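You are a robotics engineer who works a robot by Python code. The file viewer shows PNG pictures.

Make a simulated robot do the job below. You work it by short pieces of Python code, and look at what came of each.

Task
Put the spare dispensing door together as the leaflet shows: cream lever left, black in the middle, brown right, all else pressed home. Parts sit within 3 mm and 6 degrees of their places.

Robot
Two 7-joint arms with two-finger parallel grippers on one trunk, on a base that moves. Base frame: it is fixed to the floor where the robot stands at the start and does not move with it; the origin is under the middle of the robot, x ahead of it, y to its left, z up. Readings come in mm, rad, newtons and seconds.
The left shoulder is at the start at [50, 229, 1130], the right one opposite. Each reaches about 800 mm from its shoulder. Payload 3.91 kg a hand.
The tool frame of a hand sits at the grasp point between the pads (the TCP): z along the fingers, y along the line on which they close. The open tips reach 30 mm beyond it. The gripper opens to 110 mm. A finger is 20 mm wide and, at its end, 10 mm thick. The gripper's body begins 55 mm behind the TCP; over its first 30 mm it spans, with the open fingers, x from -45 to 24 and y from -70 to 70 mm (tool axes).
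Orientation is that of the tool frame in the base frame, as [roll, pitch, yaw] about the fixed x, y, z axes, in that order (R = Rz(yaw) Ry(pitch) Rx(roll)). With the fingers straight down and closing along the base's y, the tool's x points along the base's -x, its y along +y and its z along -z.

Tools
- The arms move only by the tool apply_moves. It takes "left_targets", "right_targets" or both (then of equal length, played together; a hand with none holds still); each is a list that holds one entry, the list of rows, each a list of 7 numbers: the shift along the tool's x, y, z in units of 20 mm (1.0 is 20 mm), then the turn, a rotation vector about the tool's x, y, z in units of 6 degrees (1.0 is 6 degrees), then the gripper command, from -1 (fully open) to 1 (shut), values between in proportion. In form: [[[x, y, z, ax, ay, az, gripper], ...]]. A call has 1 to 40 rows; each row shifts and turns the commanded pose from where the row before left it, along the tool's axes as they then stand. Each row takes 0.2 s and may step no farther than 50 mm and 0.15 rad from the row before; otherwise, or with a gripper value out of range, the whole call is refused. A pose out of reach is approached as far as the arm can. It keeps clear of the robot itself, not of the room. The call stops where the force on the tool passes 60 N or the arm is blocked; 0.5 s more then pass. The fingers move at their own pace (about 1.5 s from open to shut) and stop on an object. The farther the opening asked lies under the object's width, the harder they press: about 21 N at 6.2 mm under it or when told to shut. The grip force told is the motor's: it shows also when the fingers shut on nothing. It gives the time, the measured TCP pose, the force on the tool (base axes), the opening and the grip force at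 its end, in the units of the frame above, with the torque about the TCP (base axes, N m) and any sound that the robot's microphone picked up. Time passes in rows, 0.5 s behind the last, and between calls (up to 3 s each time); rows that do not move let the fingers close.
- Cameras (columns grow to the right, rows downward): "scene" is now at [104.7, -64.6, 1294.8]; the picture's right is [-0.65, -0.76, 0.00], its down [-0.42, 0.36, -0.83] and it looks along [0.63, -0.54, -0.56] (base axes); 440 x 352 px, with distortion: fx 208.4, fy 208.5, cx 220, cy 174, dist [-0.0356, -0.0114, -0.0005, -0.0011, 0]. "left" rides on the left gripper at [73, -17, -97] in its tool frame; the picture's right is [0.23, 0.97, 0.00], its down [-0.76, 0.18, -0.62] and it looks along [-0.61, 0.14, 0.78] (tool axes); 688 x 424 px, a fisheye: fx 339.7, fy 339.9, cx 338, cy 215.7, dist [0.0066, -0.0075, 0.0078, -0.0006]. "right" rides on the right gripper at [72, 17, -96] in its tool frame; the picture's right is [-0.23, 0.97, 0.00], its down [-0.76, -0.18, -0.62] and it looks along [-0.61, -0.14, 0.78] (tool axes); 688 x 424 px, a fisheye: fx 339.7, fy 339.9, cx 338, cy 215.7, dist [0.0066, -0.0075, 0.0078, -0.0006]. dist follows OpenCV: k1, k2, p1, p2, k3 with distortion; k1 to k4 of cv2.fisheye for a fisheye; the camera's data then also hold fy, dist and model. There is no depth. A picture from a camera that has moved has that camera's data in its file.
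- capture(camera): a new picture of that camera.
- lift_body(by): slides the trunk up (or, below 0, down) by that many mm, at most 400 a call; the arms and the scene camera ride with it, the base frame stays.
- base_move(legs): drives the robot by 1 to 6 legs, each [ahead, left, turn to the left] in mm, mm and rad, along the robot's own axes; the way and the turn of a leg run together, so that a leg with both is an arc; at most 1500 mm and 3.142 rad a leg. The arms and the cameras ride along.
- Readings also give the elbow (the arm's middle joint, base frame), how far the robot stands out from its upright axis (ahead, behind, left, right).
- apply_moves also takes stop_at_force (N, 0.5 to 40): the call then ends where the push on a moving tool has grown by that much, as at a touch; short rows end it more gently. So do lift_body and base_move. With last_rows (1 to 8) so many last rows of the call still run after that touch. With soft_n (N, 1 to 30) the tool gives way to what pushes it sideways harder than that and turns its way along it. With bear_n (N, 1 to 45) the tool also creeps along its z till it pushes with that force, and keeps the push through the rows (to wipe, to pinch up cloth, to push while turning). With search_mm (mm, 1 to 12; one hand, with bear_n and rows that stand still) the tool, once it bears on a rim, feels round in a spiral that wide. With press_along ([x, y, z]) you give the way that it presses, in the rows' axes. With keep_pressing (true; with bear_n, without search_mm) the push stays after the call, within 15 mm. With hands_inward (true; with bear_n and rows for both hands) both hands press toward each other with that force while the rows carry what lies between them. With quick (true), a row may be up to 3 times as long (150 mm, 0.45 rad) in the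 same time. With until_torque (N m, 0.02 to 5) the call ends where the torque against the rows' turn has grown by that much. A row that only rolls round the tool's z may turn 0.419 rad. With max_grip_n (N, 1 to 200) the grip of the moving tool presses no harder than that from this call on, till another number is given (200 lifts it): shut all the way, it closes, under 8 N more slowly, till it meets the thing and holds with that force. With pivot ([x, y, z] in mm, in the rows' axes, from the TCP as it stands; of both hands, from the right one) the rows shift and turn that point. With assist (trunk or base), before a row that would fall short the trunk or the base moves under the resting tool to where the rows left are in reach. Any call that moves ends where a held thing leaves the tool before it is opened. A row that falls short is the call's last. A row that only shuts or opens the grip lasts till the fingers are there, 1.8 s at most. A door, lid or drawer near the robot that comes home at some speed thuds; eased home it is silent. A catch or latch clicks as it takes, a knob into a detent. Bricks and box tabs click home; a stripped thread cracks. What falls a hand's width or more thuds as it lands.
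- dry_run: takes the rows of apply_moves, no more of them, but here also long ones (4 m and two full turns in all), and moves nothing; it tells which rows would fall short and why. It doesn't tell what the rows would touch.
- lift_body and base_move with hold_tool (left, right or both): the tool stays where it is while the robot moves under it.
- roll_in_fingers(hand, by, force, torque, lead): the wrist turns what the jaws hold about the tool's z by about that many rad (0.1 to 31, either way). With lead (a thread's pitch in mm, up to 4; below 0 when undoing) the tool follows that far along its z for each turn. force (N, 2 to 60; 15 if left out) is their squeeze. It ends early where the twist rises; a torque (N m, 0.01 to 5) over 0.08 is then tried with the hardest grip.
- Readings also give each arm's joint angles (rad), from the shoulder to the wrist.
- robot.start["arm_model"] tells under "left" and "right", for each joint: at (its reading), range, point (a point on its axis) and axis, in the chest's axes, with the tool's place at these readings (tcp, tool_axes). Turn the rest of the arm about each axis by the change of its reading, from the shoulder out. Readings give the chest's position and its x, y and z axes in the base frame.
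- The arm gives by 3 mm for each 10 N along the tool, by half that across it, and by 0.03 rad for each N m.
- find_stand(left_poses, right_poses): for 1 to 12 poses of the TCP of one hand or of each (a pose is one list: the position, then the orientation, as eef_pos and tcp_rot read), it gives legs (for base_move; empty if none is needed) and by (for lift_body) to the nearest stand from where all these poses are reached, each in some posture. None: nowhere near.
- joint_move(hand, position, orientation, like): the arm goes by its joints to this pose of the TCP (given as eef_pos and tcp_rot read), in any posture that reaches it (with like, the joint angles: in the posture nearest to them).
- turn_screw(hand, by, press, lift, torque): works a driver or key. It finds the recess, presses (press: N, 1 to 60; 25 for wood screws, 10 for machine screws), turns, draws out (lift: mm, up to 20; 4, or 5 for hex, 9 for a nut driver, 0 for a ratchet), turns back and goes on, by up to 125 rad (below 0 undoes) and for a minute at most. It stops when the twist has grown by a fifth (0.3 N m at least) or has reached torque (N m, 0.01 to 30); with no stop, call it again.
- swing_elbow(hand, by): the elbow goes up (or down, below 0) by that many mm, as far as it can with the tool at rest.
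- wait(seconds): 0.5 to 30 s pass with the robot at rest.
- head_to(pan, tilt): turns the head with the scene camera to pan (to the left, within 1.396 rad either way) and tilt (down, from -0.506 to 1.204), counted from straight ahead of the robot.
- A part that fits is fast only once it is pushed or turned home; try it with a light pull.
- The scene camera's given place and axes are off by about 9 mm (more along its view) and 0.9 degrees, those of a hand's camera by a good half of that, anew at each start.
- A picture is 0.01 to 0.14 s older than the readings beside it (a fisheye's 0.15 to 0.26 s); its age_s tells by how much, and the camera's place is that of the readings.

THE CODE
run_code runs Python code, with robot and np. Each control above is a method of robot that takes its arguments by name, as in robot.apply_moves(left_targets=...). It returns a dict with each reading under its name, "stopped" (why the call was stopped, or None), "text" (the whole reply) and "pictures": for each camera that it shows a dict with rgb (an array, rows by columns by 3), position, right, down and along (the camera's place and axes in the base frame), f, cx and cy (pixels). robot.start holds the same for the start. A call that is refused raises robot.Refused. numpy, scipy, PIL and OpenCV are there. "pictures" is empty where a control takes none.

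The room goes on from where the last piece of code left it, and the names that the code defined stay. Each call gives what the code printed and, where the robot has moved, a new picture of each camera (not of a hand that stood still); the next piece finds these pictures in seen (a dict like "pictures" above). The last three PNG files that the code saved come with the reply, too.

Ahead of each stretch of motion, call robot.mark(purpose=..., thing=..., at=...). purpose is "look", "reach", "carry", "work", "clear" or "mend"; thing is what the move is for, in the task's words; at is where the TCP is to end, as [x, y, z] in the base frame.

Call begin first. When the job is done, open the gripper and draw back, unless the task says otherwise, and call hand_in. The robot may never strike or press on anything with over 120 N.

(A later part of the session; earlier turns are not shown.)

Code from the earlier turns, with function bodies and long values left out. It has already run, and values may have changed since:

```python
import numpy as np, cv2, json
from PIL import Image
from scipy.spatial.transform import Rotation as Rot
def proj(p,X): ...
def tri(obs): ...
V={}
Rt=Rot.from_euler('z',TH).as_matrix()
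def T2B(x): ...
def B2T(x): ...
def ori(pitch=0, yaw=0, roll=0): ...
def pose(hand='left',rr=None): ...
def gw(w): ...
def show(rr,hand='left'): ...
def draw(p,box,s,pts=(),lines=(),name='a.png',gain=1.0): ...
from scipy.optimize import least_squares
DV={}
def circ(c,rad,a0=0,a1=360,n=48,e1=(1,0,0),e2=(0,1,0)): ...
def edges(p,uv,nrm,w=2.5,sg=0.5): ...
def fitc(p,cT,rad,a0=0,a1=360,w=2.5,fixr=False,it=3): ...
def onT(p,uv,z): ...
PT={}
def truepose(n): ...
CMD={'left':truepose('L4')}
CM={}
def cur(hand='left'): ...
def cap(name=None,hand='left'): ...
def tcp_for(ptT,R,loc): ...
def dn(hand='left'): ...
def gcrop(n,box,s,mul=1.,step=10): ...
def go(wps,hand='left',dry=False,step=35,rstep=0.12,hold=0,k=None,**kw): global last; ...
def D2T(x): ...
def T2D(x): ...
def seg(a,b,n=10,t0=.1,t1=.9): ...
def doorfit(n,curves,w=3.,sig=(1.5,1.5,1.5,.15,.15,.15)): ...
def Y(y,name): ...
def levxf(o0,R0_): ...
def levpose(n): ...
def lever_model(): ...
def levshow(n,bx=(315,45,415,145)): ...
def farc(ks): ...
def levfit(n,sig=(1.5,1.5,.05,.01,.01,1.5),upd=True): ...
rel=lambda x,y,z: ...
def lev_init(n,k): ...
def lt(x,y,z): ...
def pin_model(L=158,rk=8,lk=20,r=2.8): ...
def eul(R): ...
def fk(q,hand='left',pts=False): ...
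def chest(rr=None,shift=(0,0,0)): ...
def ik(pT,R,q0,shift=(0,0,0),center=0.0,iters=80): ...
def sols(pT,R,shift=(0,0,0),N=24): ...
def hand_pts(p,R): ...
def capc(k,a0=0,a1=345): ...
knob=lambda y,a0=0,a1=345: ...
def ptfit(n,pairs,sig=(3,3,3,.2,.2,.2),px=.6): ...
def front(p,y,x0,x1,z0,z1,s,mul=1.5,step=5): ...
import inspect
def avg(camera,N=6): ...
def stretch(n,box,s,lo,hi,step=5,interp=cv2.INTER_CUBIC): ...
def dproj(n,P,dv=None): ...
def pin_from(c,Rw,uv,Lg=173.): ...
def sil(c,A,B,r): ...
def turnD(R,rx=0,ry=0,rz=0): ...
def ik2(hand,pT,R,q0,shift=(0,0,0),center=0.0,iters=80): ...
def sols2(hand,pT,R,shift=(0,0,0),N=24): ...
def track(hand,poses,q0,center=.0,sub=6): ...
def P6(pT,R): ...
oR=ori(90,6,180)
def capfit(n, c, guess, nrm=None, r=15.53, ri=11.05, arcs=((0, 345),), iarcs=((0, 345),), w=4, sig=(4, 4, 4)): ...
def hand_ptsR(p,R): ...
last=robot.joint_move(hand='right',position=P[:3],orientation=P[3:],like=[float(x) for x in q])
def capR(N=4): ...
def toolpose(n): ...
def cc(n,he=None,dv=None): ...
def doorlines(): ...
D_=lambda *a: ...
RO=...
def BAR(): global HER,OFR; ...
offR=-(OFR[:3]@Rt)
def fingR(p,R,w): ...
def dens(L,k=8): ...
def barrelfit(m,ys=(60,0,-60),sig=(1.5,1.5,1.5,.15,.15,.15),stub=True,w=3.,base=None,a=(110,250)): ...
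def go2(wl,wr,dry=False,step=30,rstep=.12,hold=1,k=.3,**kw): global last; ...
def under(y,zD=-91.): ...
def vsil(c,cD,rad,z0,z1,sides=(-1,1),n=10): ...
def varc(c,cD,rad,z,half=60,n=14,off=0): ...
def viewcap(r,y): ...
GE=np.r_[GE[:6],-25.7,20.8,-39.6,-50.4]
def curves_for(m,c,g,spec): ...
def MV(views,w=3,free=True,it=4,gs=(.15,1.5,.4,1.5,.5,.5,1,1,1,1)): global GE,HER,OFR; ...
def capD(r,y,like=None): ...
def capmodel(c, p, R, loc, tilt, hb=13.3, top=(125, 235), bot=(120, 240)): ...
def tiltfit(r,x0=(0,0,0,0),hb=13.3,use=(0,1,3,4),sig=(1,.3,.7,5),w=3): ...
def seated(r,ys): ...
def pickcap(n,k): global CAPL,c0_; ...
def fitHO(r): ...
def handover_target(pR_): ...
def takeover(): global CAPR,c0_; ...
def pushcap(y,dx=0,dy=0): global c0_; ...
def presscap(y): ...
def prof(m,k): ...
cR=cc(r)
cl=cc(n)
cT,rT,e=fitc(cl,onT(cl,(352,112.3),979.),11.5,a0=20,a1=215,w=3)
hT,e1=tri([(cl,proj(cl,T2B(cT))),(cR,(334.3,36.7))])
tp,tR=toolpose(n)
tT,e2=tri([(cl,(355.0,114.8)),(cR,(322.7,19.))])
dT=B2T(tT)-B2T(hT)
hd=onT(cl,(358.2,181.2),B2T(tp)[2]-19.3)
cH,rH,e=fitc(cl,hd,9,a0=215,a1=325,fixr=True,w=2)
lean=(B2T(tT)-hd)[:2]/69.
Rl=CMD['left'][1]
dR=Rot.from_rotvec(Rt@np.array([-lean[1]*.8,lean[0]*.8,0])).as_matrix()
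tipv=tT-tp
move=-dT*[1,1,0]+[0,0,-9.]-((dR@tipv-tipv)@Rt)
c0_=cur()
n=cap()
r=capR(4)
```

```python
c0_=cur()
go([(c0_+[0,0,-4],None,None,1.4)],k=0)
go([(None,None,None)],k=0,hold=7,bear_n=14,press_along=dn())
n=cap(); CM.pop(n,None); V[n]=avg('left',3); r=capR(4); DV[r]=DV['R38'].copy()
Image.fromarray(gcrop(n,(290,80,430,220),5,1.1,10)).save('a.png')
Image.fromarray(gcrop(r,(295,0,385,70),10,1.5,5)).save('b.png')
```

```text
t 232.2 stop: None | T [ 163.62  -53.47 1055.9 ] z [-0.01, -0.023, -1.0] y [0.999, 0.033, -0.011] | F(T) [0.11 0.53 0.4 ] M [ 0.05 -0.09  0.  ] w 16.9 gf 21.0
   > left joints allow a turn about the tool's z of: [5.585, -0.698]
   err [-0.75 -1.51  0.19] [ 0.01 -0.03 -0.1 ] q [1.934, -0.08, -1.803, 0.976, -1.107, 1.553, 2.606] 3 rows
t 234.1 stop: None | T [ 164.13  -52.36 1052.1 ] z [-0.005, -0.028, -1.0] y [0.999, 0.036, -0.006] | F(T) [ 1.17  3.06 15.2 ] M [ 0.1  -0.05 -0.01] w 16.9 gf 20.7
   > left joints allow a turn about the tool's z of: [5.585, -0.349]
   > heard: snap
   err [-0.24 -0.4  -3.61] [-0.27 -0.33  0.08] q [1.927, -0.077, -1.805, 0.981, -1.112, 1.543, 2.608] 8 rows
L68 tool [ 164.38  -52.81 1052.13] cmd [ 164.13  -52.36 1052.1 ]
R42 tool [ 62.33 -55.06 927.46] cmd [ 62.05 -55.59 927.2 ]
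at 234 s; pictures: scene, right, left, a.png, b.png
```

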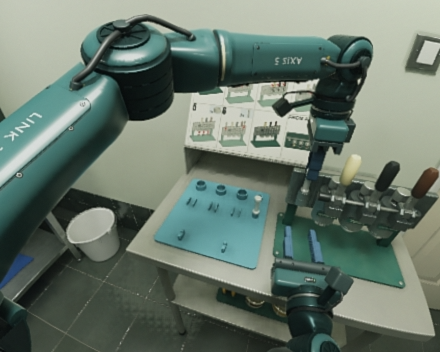

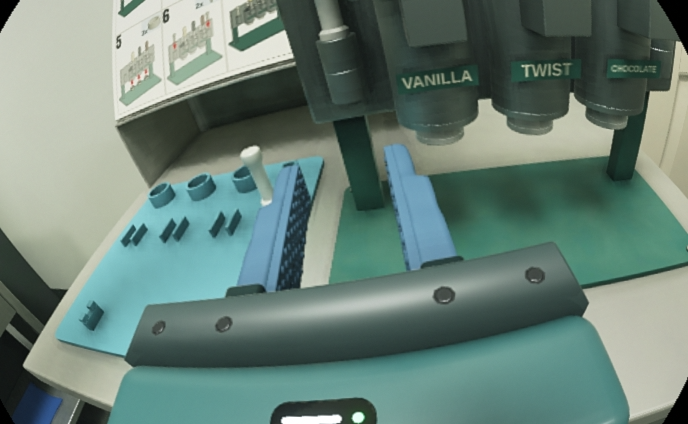

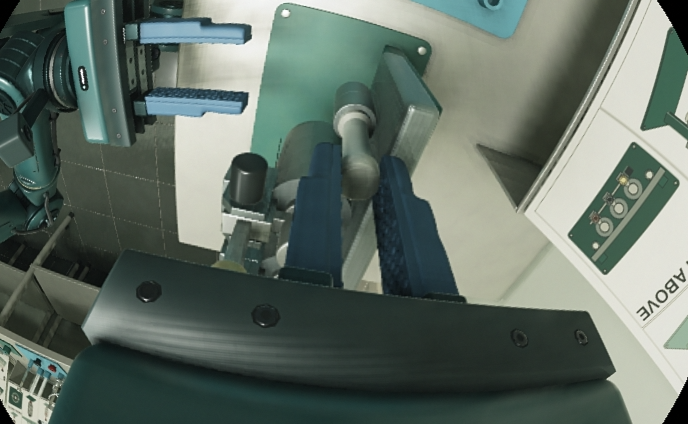

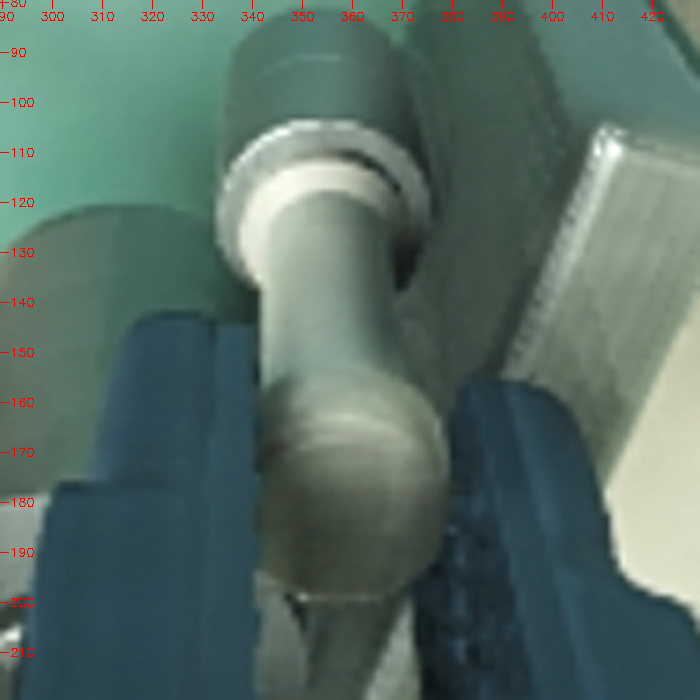

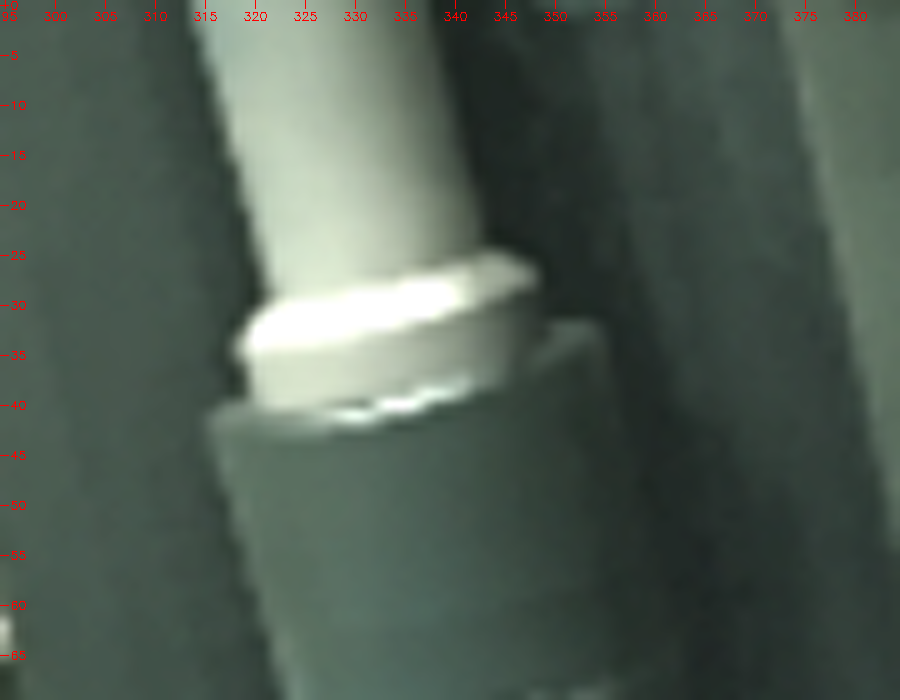

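```python
AL=68
oG=ori(AL,8,180); GP=np.array([0,0,21.])
def gp(pt,yaw): R=ori(AL,yaw,180); return (tcp_for(pt,R,GP)+offR,R)
top=PT['plugF']-[0,0,5.5]; hov=PT['hR']+[0,0,69+9]
qR=np.array(last['right_joint angles'])
for yaws in ((30,55,62,50,35),(25,45,50,42,30)):
    W=[gp(top+[-45,-8,20],8),gp(top,8),gp(top+[0,0,26],8),gp((110,35,930),yaws[0]),gp((72,-50,940),yaws[1]),gp((72,-170,975),yaws[2]),gp((85,-290,1050),yaws[3]),gp((140,-284,1066),yaws[4]),gp(hov,yaws[4]),gp(hov-[0,0,27],yaws[4])]
    for (q,e,P_),w in zip(track('right',[(cur('right'),oR)]+W,qR,center=.02),W):
        hp_=hand_ptsR(T2B(w[0]),w[1]); print(np.round(w[0]),q,round(e,4),'elbow',P_[3].round())
    go([(a,b,None) for a,b in W],hand='right',dry=True,step=45,rstep=.14)
```

```text
[135.  38. 923.] [ 0.34 -0.   -0.86  1.94  2.61  1.28  0.74] 0.0 elbow [-181. -206.  846.]
[180.  46. 903.] [ 0.4  -0.04 -0.81  1.75  2.63  1.15  0.76] 0.0 elbow [-164. -196.  854.]
[180.  46. 929.] [ 0.42 -0.07 -0.79  1.8   2.66  1.21  0.7 ] 0.0 elbow [-157. -187.  858.]
[ 96.  25. 938.] [ 0.18  0.09 -0.68  2.2   2.86  1.13  0.26] 0.2387 elbow [-225. -238.  832.]
[ 64. -66. 948.] [ 1.77  0.97 -2.26  2.31  2.74  0.39  1.86] 0.0 elbow [-107. -468. 1158.]
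[  66. -187.  983.] [ 1.84  1.45 -2.15  2.19  2.57 -0.32  1.88] 0.0 elbow [-238. -528. 1137.]
[  76. -305. 1058.] [ 1.97  1.75 -1.93  2.1   2.33 -0.65  2.25] 0.0 elbow [-323. -532. 1113.]
[ 127. -295. 1074.] [ 1.85  1.61 -1.8   2.13  1.74 -0.43  2.98] 0.0 elbow [-284. -534. 1131.]
[ 149. -286. 1066.] [ 1.81  1.52 -1.8   2.08  1.69 -0.39  3.  ] 0.0206 elbow [-259. -532. 1137.]
[ 149. -286. 1039.] [ 1.74  1.52 -1.82  2.08  1.67 -0.31  3.  ] 0.0 elbow [-258. -531. 1134.]
24 rows; right hand would fall short: row 8, 9, 10, 11, 12, 13, 14, 15, 16 (row 8: joint 5 at its end (1 is at the shoulder); short by 8.0 mm and 0.035 rad; another posture of the arm reaches the last pose; with assist the robot looks for a place from which the rows are in reach)
[135.  38. 923.] [ 0.34 -0.   -0.86  1.94  2.61  1.28  0.74] 0.0 elbow [-181. -206.  846.]
[180.  46. 903.] [ 0.4  -0.04 -0.81  1.75  2.63  1.15  0.76] 0.0 elbow [-164. -196.  854.]
[180.  46. 929.] [ 0.42 -0.07 -0.79  1.8   2.66  1.21  0.7 ] 0.0 elbow [-157. -187.  858.]
[ 96.  27. 938.] [ 0.22  0.1  -0.75  2.18  2.86  1.17  0.41] 0.0819 elbow [-215. -240.  834.]
[ 61. -64. 948.] [ 1.74  0.91 -2.25  2.39  2.86  0.69  1.82] 0.002 elbow [ -92. -455. 1155.]
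[  63. -185.  983.] [ 2.38  1.61 -2.38  2.51  2.86  0.79  0.32] 1.7367 elbow [-282. -533. 1125.]
[  74. -303. 1058.] [ 0.63  1.88 -0.8   2.21  2.82 -0.31  1.9 ] 0.0 elbow [-329. -524. 1206.]
[ 126. -294. 1074.] [ 0.01  1.99 -0.21  2.19  2.59  0.02  2.38] 0.0 elbow [-276. -508. 1257.]
[ 148. -285. 1066.] [-0.21  2.01 -0.03  2.14  2.52  0.06  2.46] 0.0 elbow [-247. -504. 1257.]
[ 148. -285. 1039.] [-0.31  1.97  0.    2.13  2.45  0.1   2.46] 0.0 elbow [-239. -509. 1241.]
23 rows; right hand would fall short: row 9, 10, 11, 12, 13, 14, 15, 16, 17, 18, 19 (row 9: joint 5 at its end (1 is at the shoulder); short by 17.0 mm and 0.052 rad; another posture of the arm reaches the last pose; with assist the robot looks for a place from which the rows are in reach)
at 234 s; pictures: scene
```

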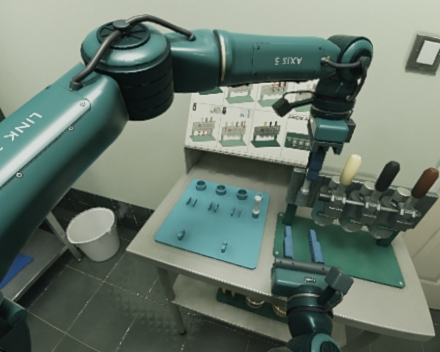

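```python
for AL,yaws,dz in ((68,(6,6,10,20,22),140),(72,(6,6,10,20,22),140),(72,(6,6,10,20,22),90)):
    W=[(cur('right'),oR),gp(top+[-45,-8,20],6),gp(top,6),gp(top+[0,0,26],6),gp((120,38,930),yaws[0]),gp((82,-50,935),yaws[1]),gp((80,-190,965),yaws[2]),gp((88,-292,1045),yaws[3]),gp((140,-284,1066),yaws[4]),gp(hov,yaws[4]),gp(hov-[0,0,27],yaws[4])]
    W=[(a-[0,0,dz],b) for a,b in W]; print(AL,dz)
    for (q,e,P_),w in zip(track('right',[(cur('right'),oR)]+W,qR,center=.02),W): print('  ',np.round(w[0]+[0,0,dz]),q,round(e,4),'elbow',(P_[3]+[0,0,dz]).round())
    go([(a,b,None) for a,b in W],hand='right',dry=True,step=45,rstep=.14)
```

```text
68 140
   [ 62. -56. 927.] [-0.03  0.37 -0.96  1.79  1.67  0.89  1.71] 0.0 elbow [-292. -321.  979.]
   [135.  39. 923.] [ 0.19  0.03 -0.89  1.61  2.34  0.95  1.08] 0.0 elbow [-225. -215.  971.]
   [180.  47. 903.] [ 0.3  -0.03 -0.86  1.39  2.34  0.85  1.15] 0.0 elbow [-194. -198.  982.]
   [180.  47. 929.] [ 0.31 -0.02 -0.86  1.47  2.4   0.91  1.07] 0.0 elbow [-190. -200.  983.]
   [104.  36. 938.] [ 0.13  0.06 -0.92  1.75  2.32  1.02  1.04] 0.0 elbow [-245. -224.  967.]
   [ 66. -52. 943.] [-0.02  0.32 -0.85  2.04  2.39  1.    1.03] 0.0 elbow [-290. -308.  974.]
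   [  64. -193.  973.] [-0.14  0.86 -0.61  2.26  2.69  0.8   1.17] 0.0 elbow [-306. -451. 1062.]
   [  73. -299. 1053.] [-0.33  1.71 -0.38  2.3   2.41  0.5   2.14] 0.0 elbow [-264. -531. 1302.]
   [ 125. -291. 1074.] [-0.81  1.79  0.24  2.18  2.57  0.41  2.11] 0.0 elbow [-228. -524. 1309.]
   [ 147. -283. 1066.] [-0.95  1.95  0.32  2.11  2.47  0.49  2.32] 0.0 elbow [-186. -508. 1328.]
   [ 147. -283. 1039.] [-1.06  2.02  0.32  2.06  2.34  0.58  2.46] 0.0 elbow [-163. -499. 1325.]
26 rows; every row is in reach
72 140
   [ 62. -56. 927.] [-0.03  0.37 -0.96  1.79  1.67  0.89  1.71] 0.0 elbow [-292. -321.  979.]
   [135.  39. 922.] [ 0.18  0.03 -0.9   1.59  2.23  0.91  1.17] 0.0 elbow [-229. -218.  970.]
   [180.  47. 902.] [ 0.29 -0.02 -0.88  1.36  2.21  0.82  1.26] 0.0 elbow [-196. -199.  981.]
   [180.  47. 928.] [ 0.3  -0.01 -0.88  1.45  2.29  0.87  1.17] 0.0 elbow [-193. -203.  981.]
   [103.  36. 937.] [ 0.12  0.07 -0.94  1.72  2.22  0.98  1.14] 0.0 elbow [-247. -229.  967.]
   [ 65. -52. 942.] [-0.03  0.34 -0.88  2.01  2.28  0.96  1.14] 0.0 elbow [-291. -313.  976.]
   [  64. -194.  972.] [-0.15  0.86 -0.64  2.23  2.52  0.75  1.3 ] 0.0 elbow [-309. -452. 1063.]
   [  72. -299. 1052.] [-0.4   1.69 -0.35  2.28  2.23  0.55  2.26] 0.0 elbow [-265. -532. 1293.]
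   [ 125. -292. 1073.] [ 0.1   1.45 -0.56  2.17  2.86  0.31  1.58] 0.0007 elbow [-272. -529. 1227.]
   [ 147. -283. 1065.] [ 0.57  1.4  -1.03  2.1   2.86  0.32  1.59] 0.0004 elbow [-246. -525. 1219.]
   [ 147. -283. 1038.] [ 0.55  1.36 -1.07  2.05  2.66  0.33  1.75] 0.0 elbow [-242. -522. 1208.]
26 rows; every row is in reach
72 90
   [ 62. -56. 927.] [-0.03  0.39 -0.94  1.96  1.82  0.9   1.5 ] 0.0 elbow [-292. -327.  931.]
   [135.  39. 922.] [ 0.22  0.04 -0.91  1.73  2.34  1.02  1.03] 0.0 elbow [-219. -219.  923.]
   [180.  47. 902.] [ 0.31 -0.01 -0.87  1.52  2.35  0.92  1.1 ] 0.0 elbow [-190. -204.  933.]
   [180.  47. 928.] [ 0.33 -0.01 -0.87  1.59  2.41  0.97  1.02] 0.0 elbow [-185. -204.  934.]
   [103.  36. 937.] [ 0.16  0.06 -0.94  1.86  2.32  1.09  0.99] 0.0 elbow [-237. -226.  919.]
   [ 65. -52. 942.] [ 0.01  0.33 -0.86  2.15  2.39  1.06  0.98] 0.0 elbow [-281. -310.  925.]
   [  64. -194.  972.] [-0.13  0.9  -0.56  2.37  2.71  0.85  1.16] 0.0 elbow [-302. -459. 1022.]
   [  72. -299. 1052.] [-0.17  1.88 -0.5   2.37  2.3   0.57  2.38] 0.0 elbow [-262. -521. 1304.]
   [ 125. -292. 1073.] [-0.44  1.85 -0.06  2.24  2.5   0.42  2.26] 0.0 elbow [-239. -520. 1293.]
   [ 147. -283. 1065.] [-0.7   1.93  0.17  2.17  2.48  0.47  2.34] 0.0 elbow [-206. -511. 1298.]
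   [ 147. -283. 1038.] [-0.85  1.95  0.24  2.13  2.38  0.53  2.41] 0.0 elbow [-192. -509. 1286.]
24 rows; every row is in reach
at 234 s; pictures: scene
```

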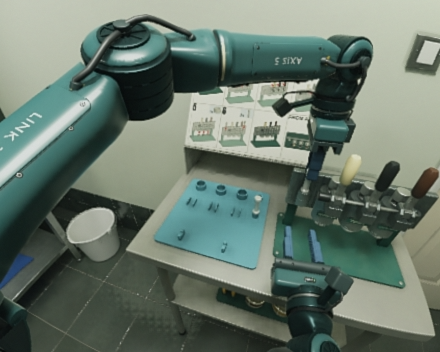

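```python
c0_=cur()
robot.mark(purpose='clear',thing='plug',at=T2B(c0_+[0,0,162]).tolist())
go([(c0_+[0,0,3],None,gw(30),1.5),(c0_+[0,0,6],None,gw(32),3),(c0_+[0,0,26],None,gw(40),10)],k=.7)
r=capR(3); Image.fromarray(gcrop(r,(295,0,385,70),8,1.5,5)).save('b.png')
last=robot.lift_body(by=140,hold_tool='right'); show(last,'left'); show(last,'right'); print(last['right_joint angles'])
for h in ('left','right'): CMD[h]=pose(h)
AL=70
W=[gp(top+[-48,-8,20],6)]
go([(a,b,gw(36)) for a,b in W]+[gp(top,6)+(None,)],hand='right',dry=True)
```

```text
t 235.5 stop: None | T [ 162.36  -53.29 1070.8 ] z [-0.01, -0.027, -1.0] y [0.999, 0.035, -0.011] | F(T) [-0.45  0.22 -0.1 ] M [-0.    0.01 -0.01] w 39.8 gf 0.1
   > left joints allow a turn about the tool's z of: [5.585, -0.698]
   err [-1.76 -0.93 -7.3 ] [-0.22 -0.04  0.01] q [1.955, -0.086, -1.787, 0.953, -1.094, 1.581, 2.601] 5 rows
R43 tool [ 62.19 -55.99 927.76] cmd [ 62.05 -55.59 927.2 ]
t 238.2 stop: None | T [ 162.58  -53.36 1208.8 ] z [-0.011, -0.026, -1.0] y [0.999, 0.039, -0.012] | F(T) [ 0.13 -0.18  0.  ] M [0.01 0.   0.01] w 39.8 gf 0.1
t 238.2 stop: None | T [ 62.04 -55.49 926.8 ] z [0.994, 0.109, 0.005] y [0.109, -0.994, -0.008] | F(T) [-0.44  0.73 -0.1 ] M [-0.02 -0.   -0.01] w 38.1 gf 0.0
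[-0.019, 0.384, -0.976, 1.801, 1.682, 0.901, 1.71]
6 rows; every row is in reach
at 238 s; pictures: scene, right, left, b.png
```

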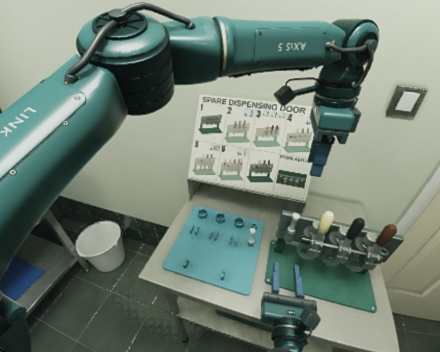

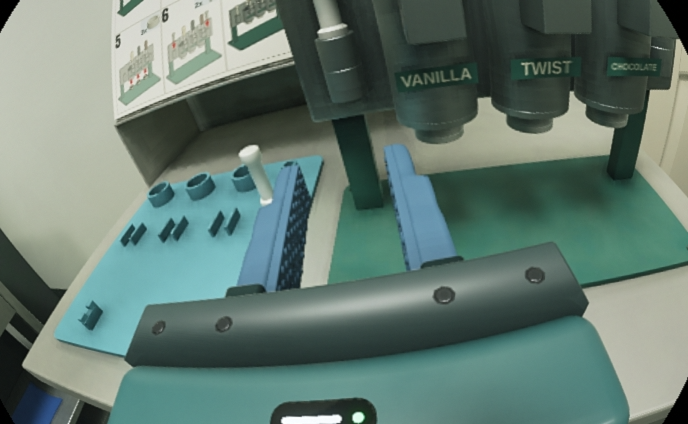

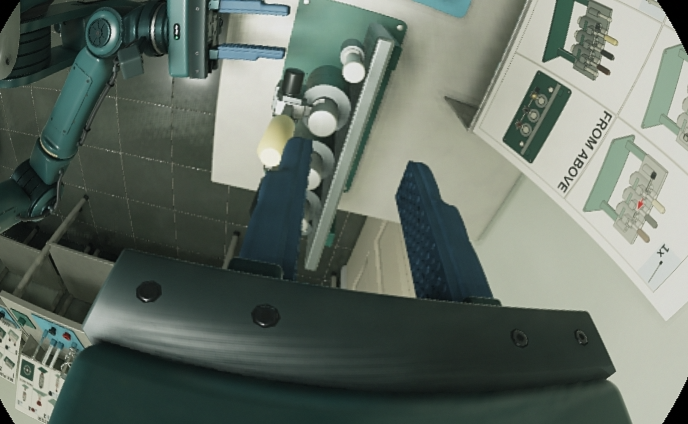

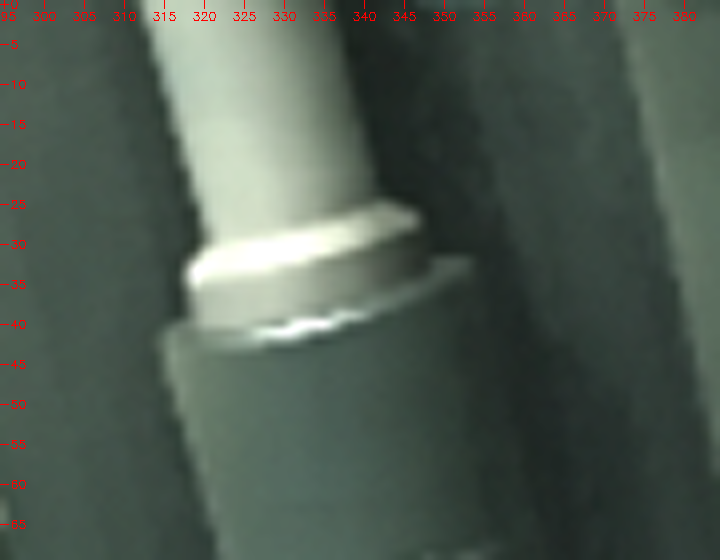

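```python
oG=ori(AL,6,180); dirG=Rt.T@oG[:,2]
pg=gp(top-32*dirG,6)
robot.mark(purpose='reach',thing='plug',at=T2B(gp(top,6)[0]).tolist())
go([((84,8,926),ori(80,6,180),gw(36),28),(pg[0]-16*dirG,oG,None,24),(pg[0],None,None,9)],hand='right',k=0,hold=1)
r=capR(4); DV[r]=OFR.copy()
def plugcurves(c,topc,axis=np.array([0,0,1.]),parts='HSC'):
    e1=Rt[:,0]-axis*(axis@Rt[:,0]); e1/=np.linalg.norm(e1); e2=np.cross(axis,e1); o=c['position']-topc; a=np.degrees(np.arctan2(o@e2,o@e1)); d=np.hypot(o@e1,o@e2); out=[]
    def side(rad,z0,z1):
        b=np.degrees(np.arccos(rad/d)); return [seg(topc+rad*(np.cos(np.radians(a+s*b))*e1+np.sin(np.radians(a+s*b))*e2)-z0*axis,topc+rad*(np.cos(np.radians(a+s*b))*e1+np.sin(np.radians(a+s*b))*e2)-z1*axis,8,0,1) for s in (-1,1)]
    if 'H' in parts: out+=[circ(topc,8.9,a+100,a+260,14,e1=e1,e2=e2)]+side(9,1.5,8)
    if 'S' in parts: out+=side(6.6,22,44)
    if 'C' in parts: out+=[circ(topc-55.3*axis,9,a-70,a+70,12,e1=e1,e2=e2)]
    if 'T' in parts: out+=[circ(topc-72.5*axis,4.6,a-70,a+70,10,e1=e1,e2=e2)]+side(4.9,66,71)
    return out
draw(cc(r),(250,60,450,260),5,lines=plugcurves(cc(r),T2B(PT['plugF'])),name='a.png',gain=1.)
```

```text
t 240.1 stop: None | T [149.85  44.55 912.9 ] z [0.936, 0.089, -0.342] y [0.097, -0.995, 0.006] | F(T) [ 0.42  0.48 -0.5 ] M [ 0.02 -0.02 -0.02] w 36.1 gf 0.1
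   > right joints allow a turn about the tool's z of: [0.175, -4.887]
   err [-0.03  1.   -0.39] [-0.32 -0.05 -0.42] q [0.241, 0.017, -0.918, 1.517, 2.281, 0.927, 1.18] 9 rows
R44 tool [151.04  44.56 912.72] cmd [149.88  43.55 913.29]
at 240 s; pictures: scene, right, a.png
```

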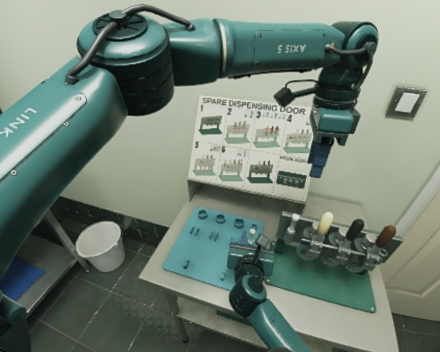

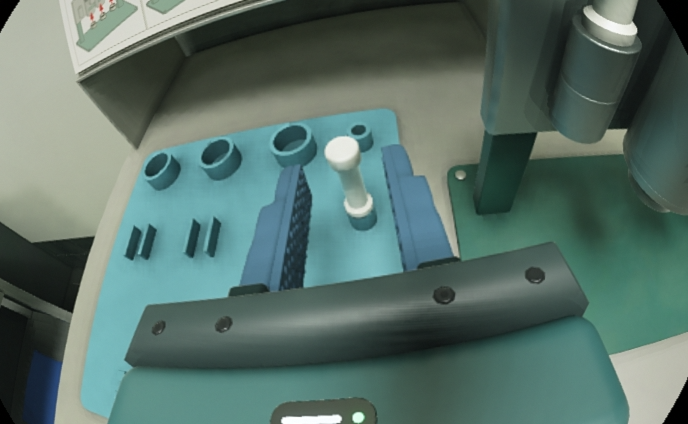

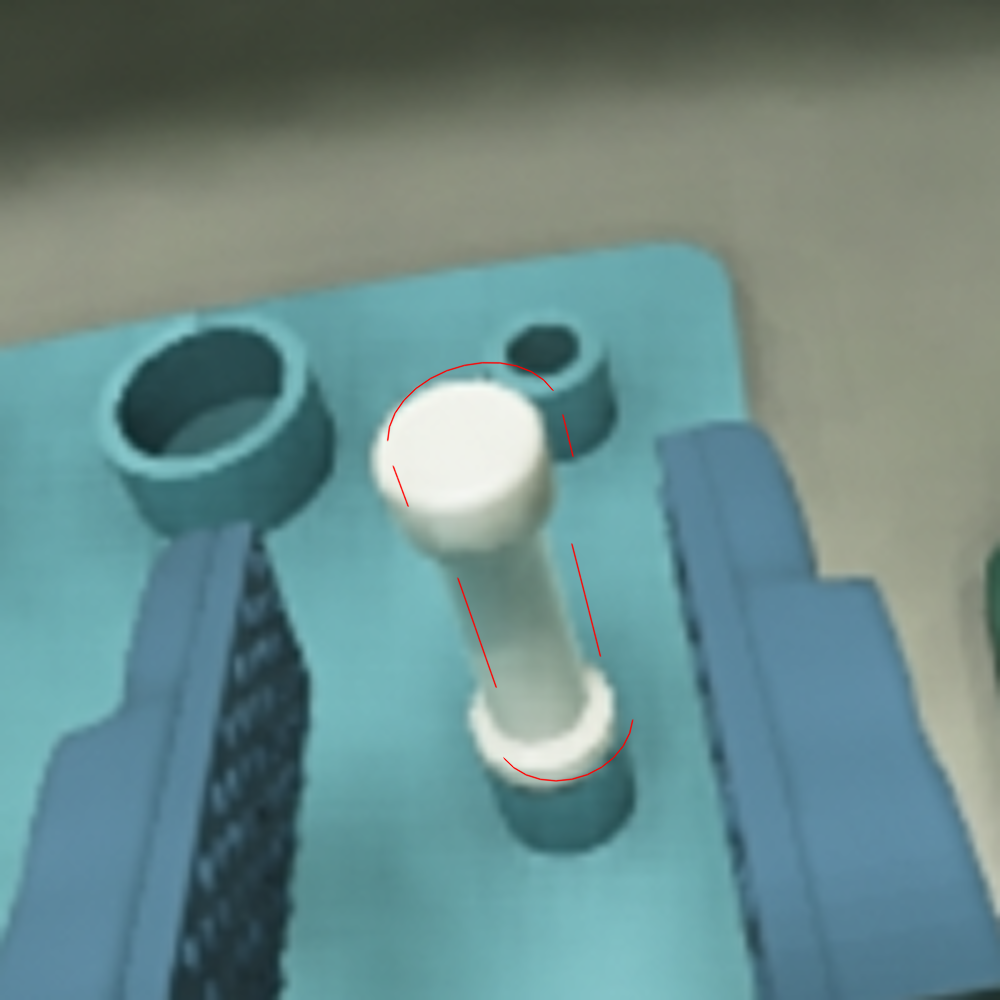

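```python
def plugfit(r,top0,parts='HSC',sig=(4,4,1.2,1.,1.),x0=None,w=5,use=None):
    c=cc(r); x=np.zeros(5) if x0 is None else np.array(x0,float)
    def mdl(x):
        ax=Rt@np.array([np.radians(x[3]),np.radians(x[4]),1.]); return plugcurves(c,top0+Rt@x[:3],ax/np.linalg.norm(ax),parts)
    for i in range(5):
        E=[]
        for cv in mdl(x):
            uv=proj(c,cv); tg=np.gradient(uv,axis=0); nr=np.stack([tg[:,1],-tg[:,0]],1); nr/=np.linalg.norm(nr,axis=1)[:,None]
            E.append(edges(V[r],uv,nr,max(1.3,w*.65**i))+(nr,))
        rs=lambda x:[((proj(c,cv)-e)*nr).sum(1)*np.clip(m/15,0,1)*(use is None or j in use) for j,(cv,(e,m,nr)) in enumerate(zip(mdl(x),E))]
        s_=least_squares(lambda x:np.r_[np.concatenate(rs(x))/.5,x/np.array(sig)],x,loss='soft_l1'); x=s_.x
    print(r,'plug',x,[round(float(np.median(a)),1) for a in rs(x)]); return x,mdl(x)
x,L=plugfit(r,T2B(PT['plugF']),x0=(-2,1.5,0,0,0),w=4)
draw(cc(r),(300,120,400,240),7,lines=L,name='a.png')
tp,tR=truepose(r); ptop=PT['plugF']+x[:3]; loc=tR.T@(T2B(ptop-[0,0,5.5])-tp); print('grip point in tool',loc)
assert abs(loc[1])<4 and abs(loc[0])<5
c0_=cur('right'); dlt=Rt.T@tR@(loc-GP); print(dlt); side=dlt-dirG*(dlt@dirG)
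go([(c0_+side+dirG*(dlt@dirG)*.4,None,gw(32),13),(c0_+side+dirG*(dlt@dirG)*.85,None,None,8),(c0_+dlt,None,None,5)],hand='right',k=0,hold=1)
r=capR(3); DV[r]=OFR.copy(); x2,L=plugfit(r,T2B(PT['plugF']),x0=np.r_[x[:3],0,0],w=4,use=(0,1,3,5))
tp,tR=truepose(r); print('grip point in tool',tR.T@(T2B(PT['plugF']+x2[:3]-[0,0,5.5])-tp))
draw(cc(r),(280,130,420,290),6,lines=L,name='b.png')
```

```text
R44 plug [ 3.4   3.1  -5.59  0.59  0.39] [-0.0, 0.0, 0.2, -0.6, -0.2, 0.1]
grip point in tool [-4.72 -1.78 57.33]
[ 32.33   4.89 -16.61]
t 241.9 stop: None | T [183.04  47.03 895.9 ] z [0.936, 0.088, -0.34] y [0.095, -0.995, 0.006] | F(T) [ 0.31 -0.04  0.4 ] M [-0.02  0.01  0.02] w 32.0 gf 0.1
   > right joints allow a turn about the tool's z of: [0.349, -4.887]
   err [ 0.83 -1.41 -0.78] [-0.31 -0.16 -0.53] q [0.311, -0.028, -0.888, 1.344, 2.262, 0.84, 1.244] 8 rows
R45 tool [183.58  47.02 895.63] cmd [182.21  48.44 896.68]
R45 plug [ 1.11  0.66 -3.52  0.16 -0.14] [-0.1, -0.2, 0.0, 0.2, 0.0, 0.0]
grip point in tool [ 1.57 -0.24 17.8 ]
at 242 s; pictures: scene, right, a.png, b.png
```

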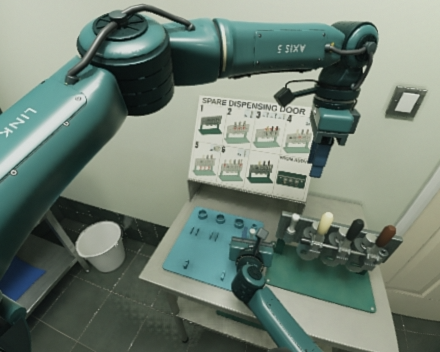

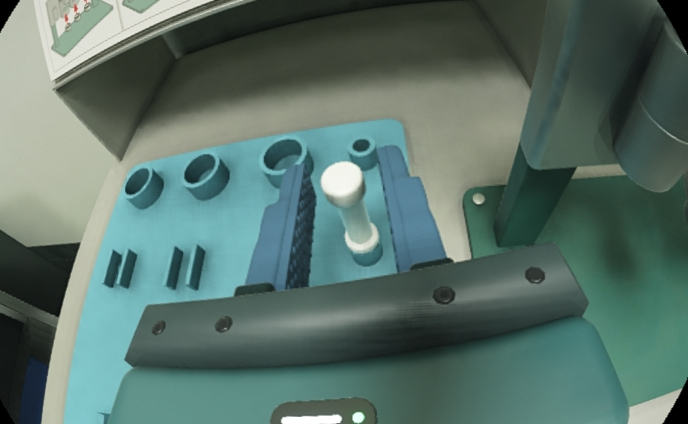

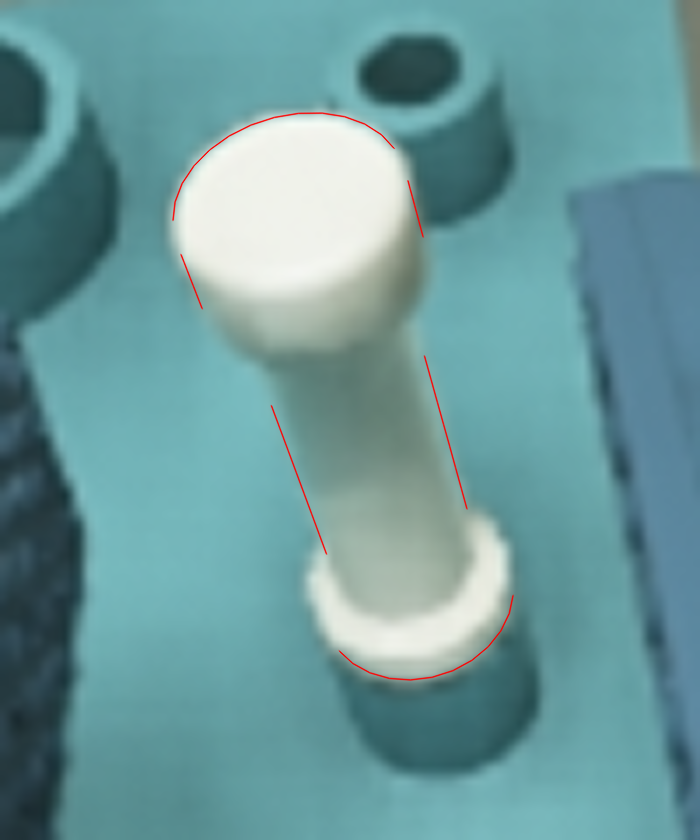

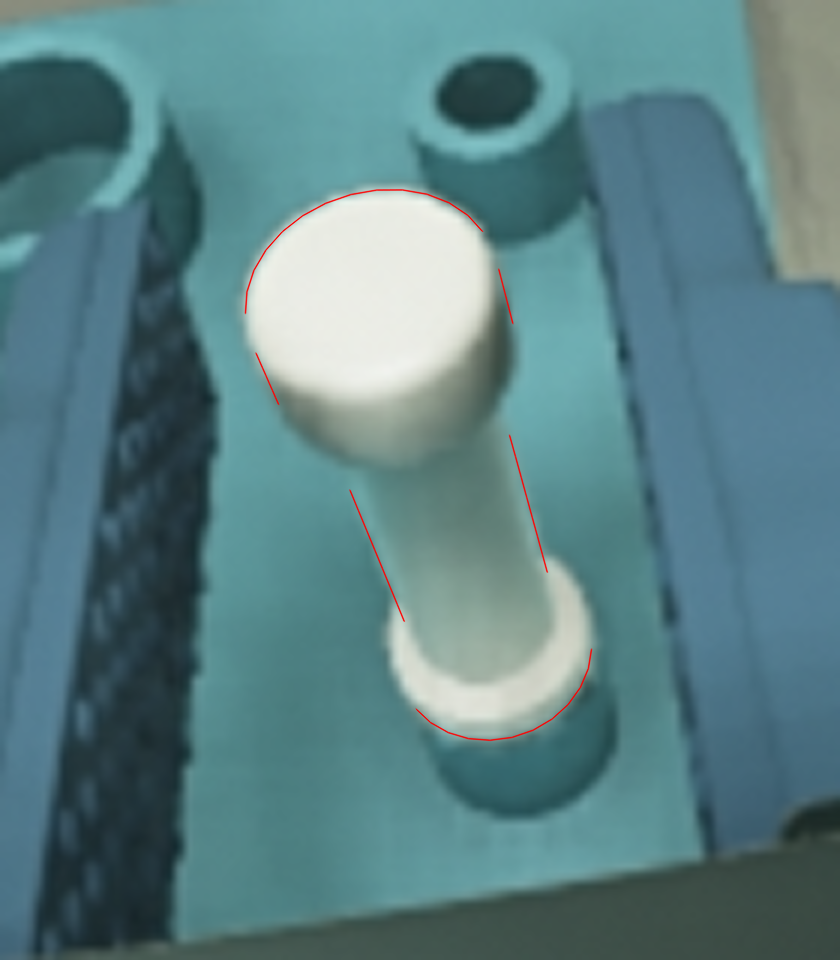

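```python
src=inspect.getsource(plugcurves).replace('side(6.6,22,44)','side(6.0,22,44)'); exec(src)
for m in ('R44','R45'):
    RO[m]=[(PT['scrBL'],{'R44':(460.7,175),'R45':(478.6,199.3)}[m])]
    x,L=plugfit(m,T2B(PT['plugF']),x0=(-1,1,0,0,0),w=4); tp,tR=truepose(m); print('   grip point in tool',tR.T@(T2B(PT['plugF']+x[:3]-[0,0,5.5])-tp),'screw',proj(cc(m),T2B(PT['scrBL'])),RO[m][0][1])
X,e=tri([(cc('R44'),(341.7,149.6)),(cc('R45'),(341.3,178.7))]); print(B2T(X),e,tR.T@(X-[0,0,5.5]-tp))
draw(cc('R45'),(280,130,420,290),6,lines=L,name='b.png')
```

```text
R44 plug [ 3.49  3.11 -5.69  0.68 -0.23] [0.0, 0.0, 0.1, -0.3, 0.3, -0.0]
   grip point in tool [-4.79 -1.79 57.45] screw [463.92 173.06] (460.7, 175)
R45 plug [ 3.06  1.45 -5.61  1.38  0.12] [-0.1, -0.1, 0.7, 1.0, 0.1, -0.0]
   grip point in tool [ 0.26 -0.85 20.4 ] screw [479.21 197.22] (478.6, 199.3)
[205.61  52.57 886.13] [array([1.3, 0.7]), array([-1.6, -0.7])] [-5.67 -2.53 29.4 ]
at 242 s; pictures: b.png
```

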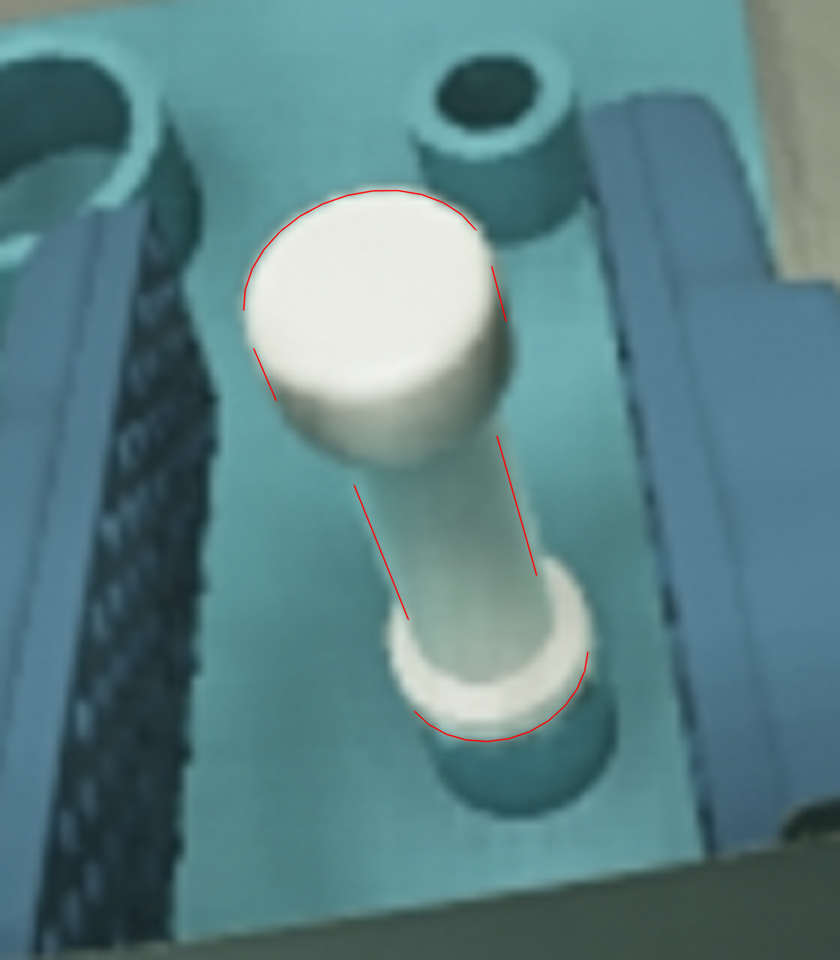

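```python
hLD=T2D(PT['hL']); print(hLD,T2D(PT['hR']))
def tubecurves(c,hD,top=True):
    return vsil(c,hD[:2],11.3,hD[2]-3,hD[2]-36)+[varc(c,hD[:2],11.3,hD[2],half=65)]
m='R44'
def doorcv(m,c): return [T2B(D2T(a)) for a in tubecurves(c,hLD)+[varc(c,hLD[:2],11.,hLD[2]-40.5,half=60),varc(c,(0,60),24,GE[1],half=25,off=-50),varc(c,(0,60),15.1,GE[1]-12.9,half=50)]+vsil(c,(0,60),25,-30,-70,sides=(-1,))]
ims=[]
for m in ('R44','R45'): ims.append(draw(cc(m),(440,0,688,240),3,lines=doorcv(m,cc(m))+[T2B(circ(PT['scrBL'],3.5))],name=None,gain=1.5))
Image.fromarray(np.hstack(ims)).save('a.png')
c=cc('R38'); draw(c,(295,20,385,120),7,lines=doorcv('R38',c)[:4],name='b.png',gain=1.5)
```

```text
[ 12.89 111.86 -20.06] [  12.89 -112.54  -19.2 ]
at 242 s; pictures: a.png, b.png
```

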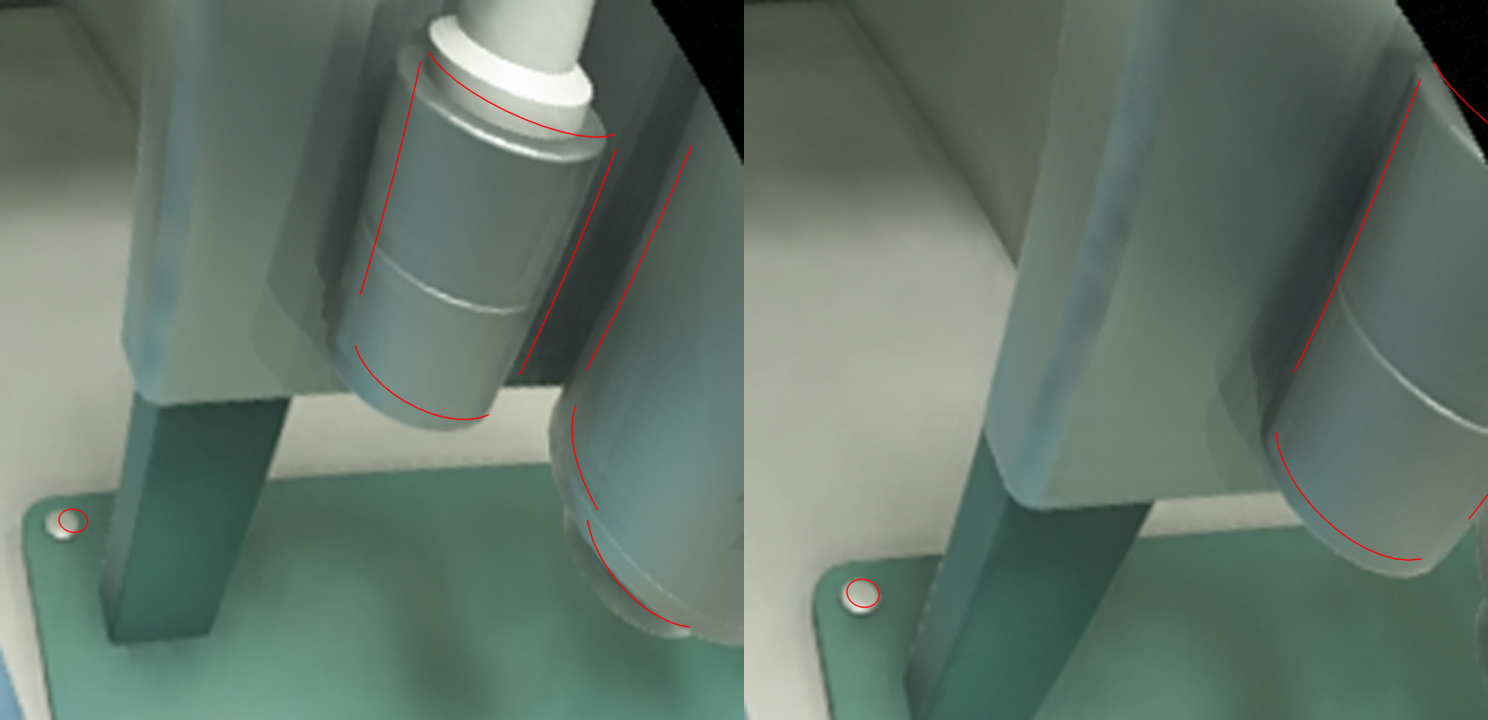

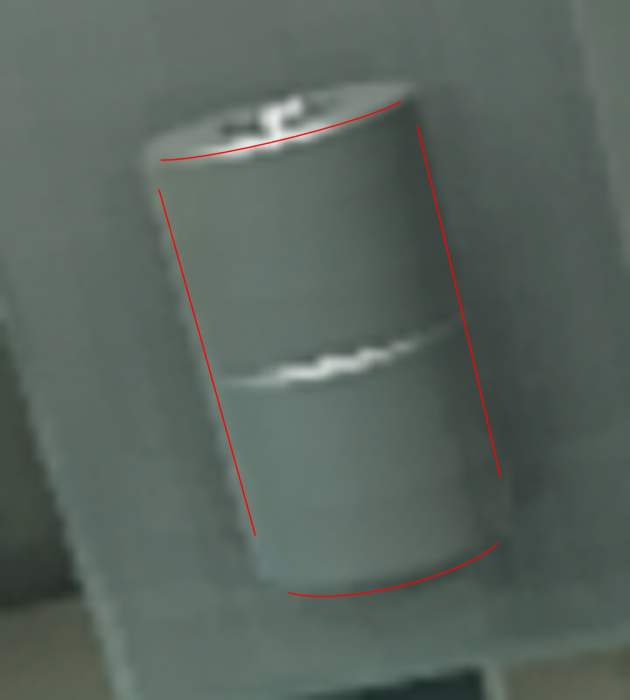

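```python
c0_=cur('right')
go([(c0_+[-2,0,4.5],None,gw(26),2.5)],hand='right',k=0,hold=1)
go([(None,None,1.0)],hand='right',k=0)
r=capR(5); DV[r]=OFR+np.r_[0,0,2.,0,0,0]
exec(inspect.getsource(plugcurves).replace('side(6.0,22,44)','side(6.3,22,44)')) if False else exec(src.replace('side(6.0,22,44)','side(6.3,22,44)'))
x,L=plugfit(r,T2B(PT['plugF']),x0=(0,0,0,0,0),w=4,sig=(3,3,1.5,1,1)); tp,tR=truepose(r); print('grip point in tool',tR.T@(T2B(PT['plugF']+x[:3]-[0,0,5.5])-tp))
draw(cc(r),(280,130,420,290),6,lines=L+dens(fingR(tp,tR,18)),name='b.png'); Image.fromarray(gcrop(r,(280,130,420,290),6,1.)).save('a.png')
```

```text
t 242.6 stop: None | T [180.28  48.76 900.9 ] z [0.936, 0.089, -0.341] y [0.096, -0.995, 0.005] | F(T) [ 0.81 -0.56  0.  ] M [-0.02  0.01 -0.01] w 26.2 gf 0.1
   > right joints allow a turn about the tool's z of: [0.349, -4.887]
   err [ 0.07  0.33 -0.28] [-0.3  -0.11 -0.48] q [0.305, -0.028, -0.888, 1.365, 2.269, 0.852, 1.227] 3 rows
t 243.2 stop: None | T [180.44  49.   901.1 ] z [0.935, 0.097, -0.341] y [0.105, -0.994, 0.005] | F(T) [-0.46 -0.29 -0.8 ] M [-0.01  0.02  0.02] w 16.7 gf 20.8
   > right joints allow a turn about the tool's z of: [0.349, -4.887]
   err [ 0.23  0.56 -0.08] [-0.28 -0.1   0.03] q [0.307, -0.023, -0.89, 1.368, 2.278, 0.845, 1.22] 1 rows
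R46 tool [181.49  48.86 900.44] cmd [180.21  48.44 901.18]
R46 plug [ 3.37  4.13 -3.95  1.4   1.25] [0.0, -0.0, 0.7, 0.1, 0.1, -0.1]
grip point in tool [-3.76 -1.24 24.46]
at 243 s; pictures: scene, right, b.png, a.png
```

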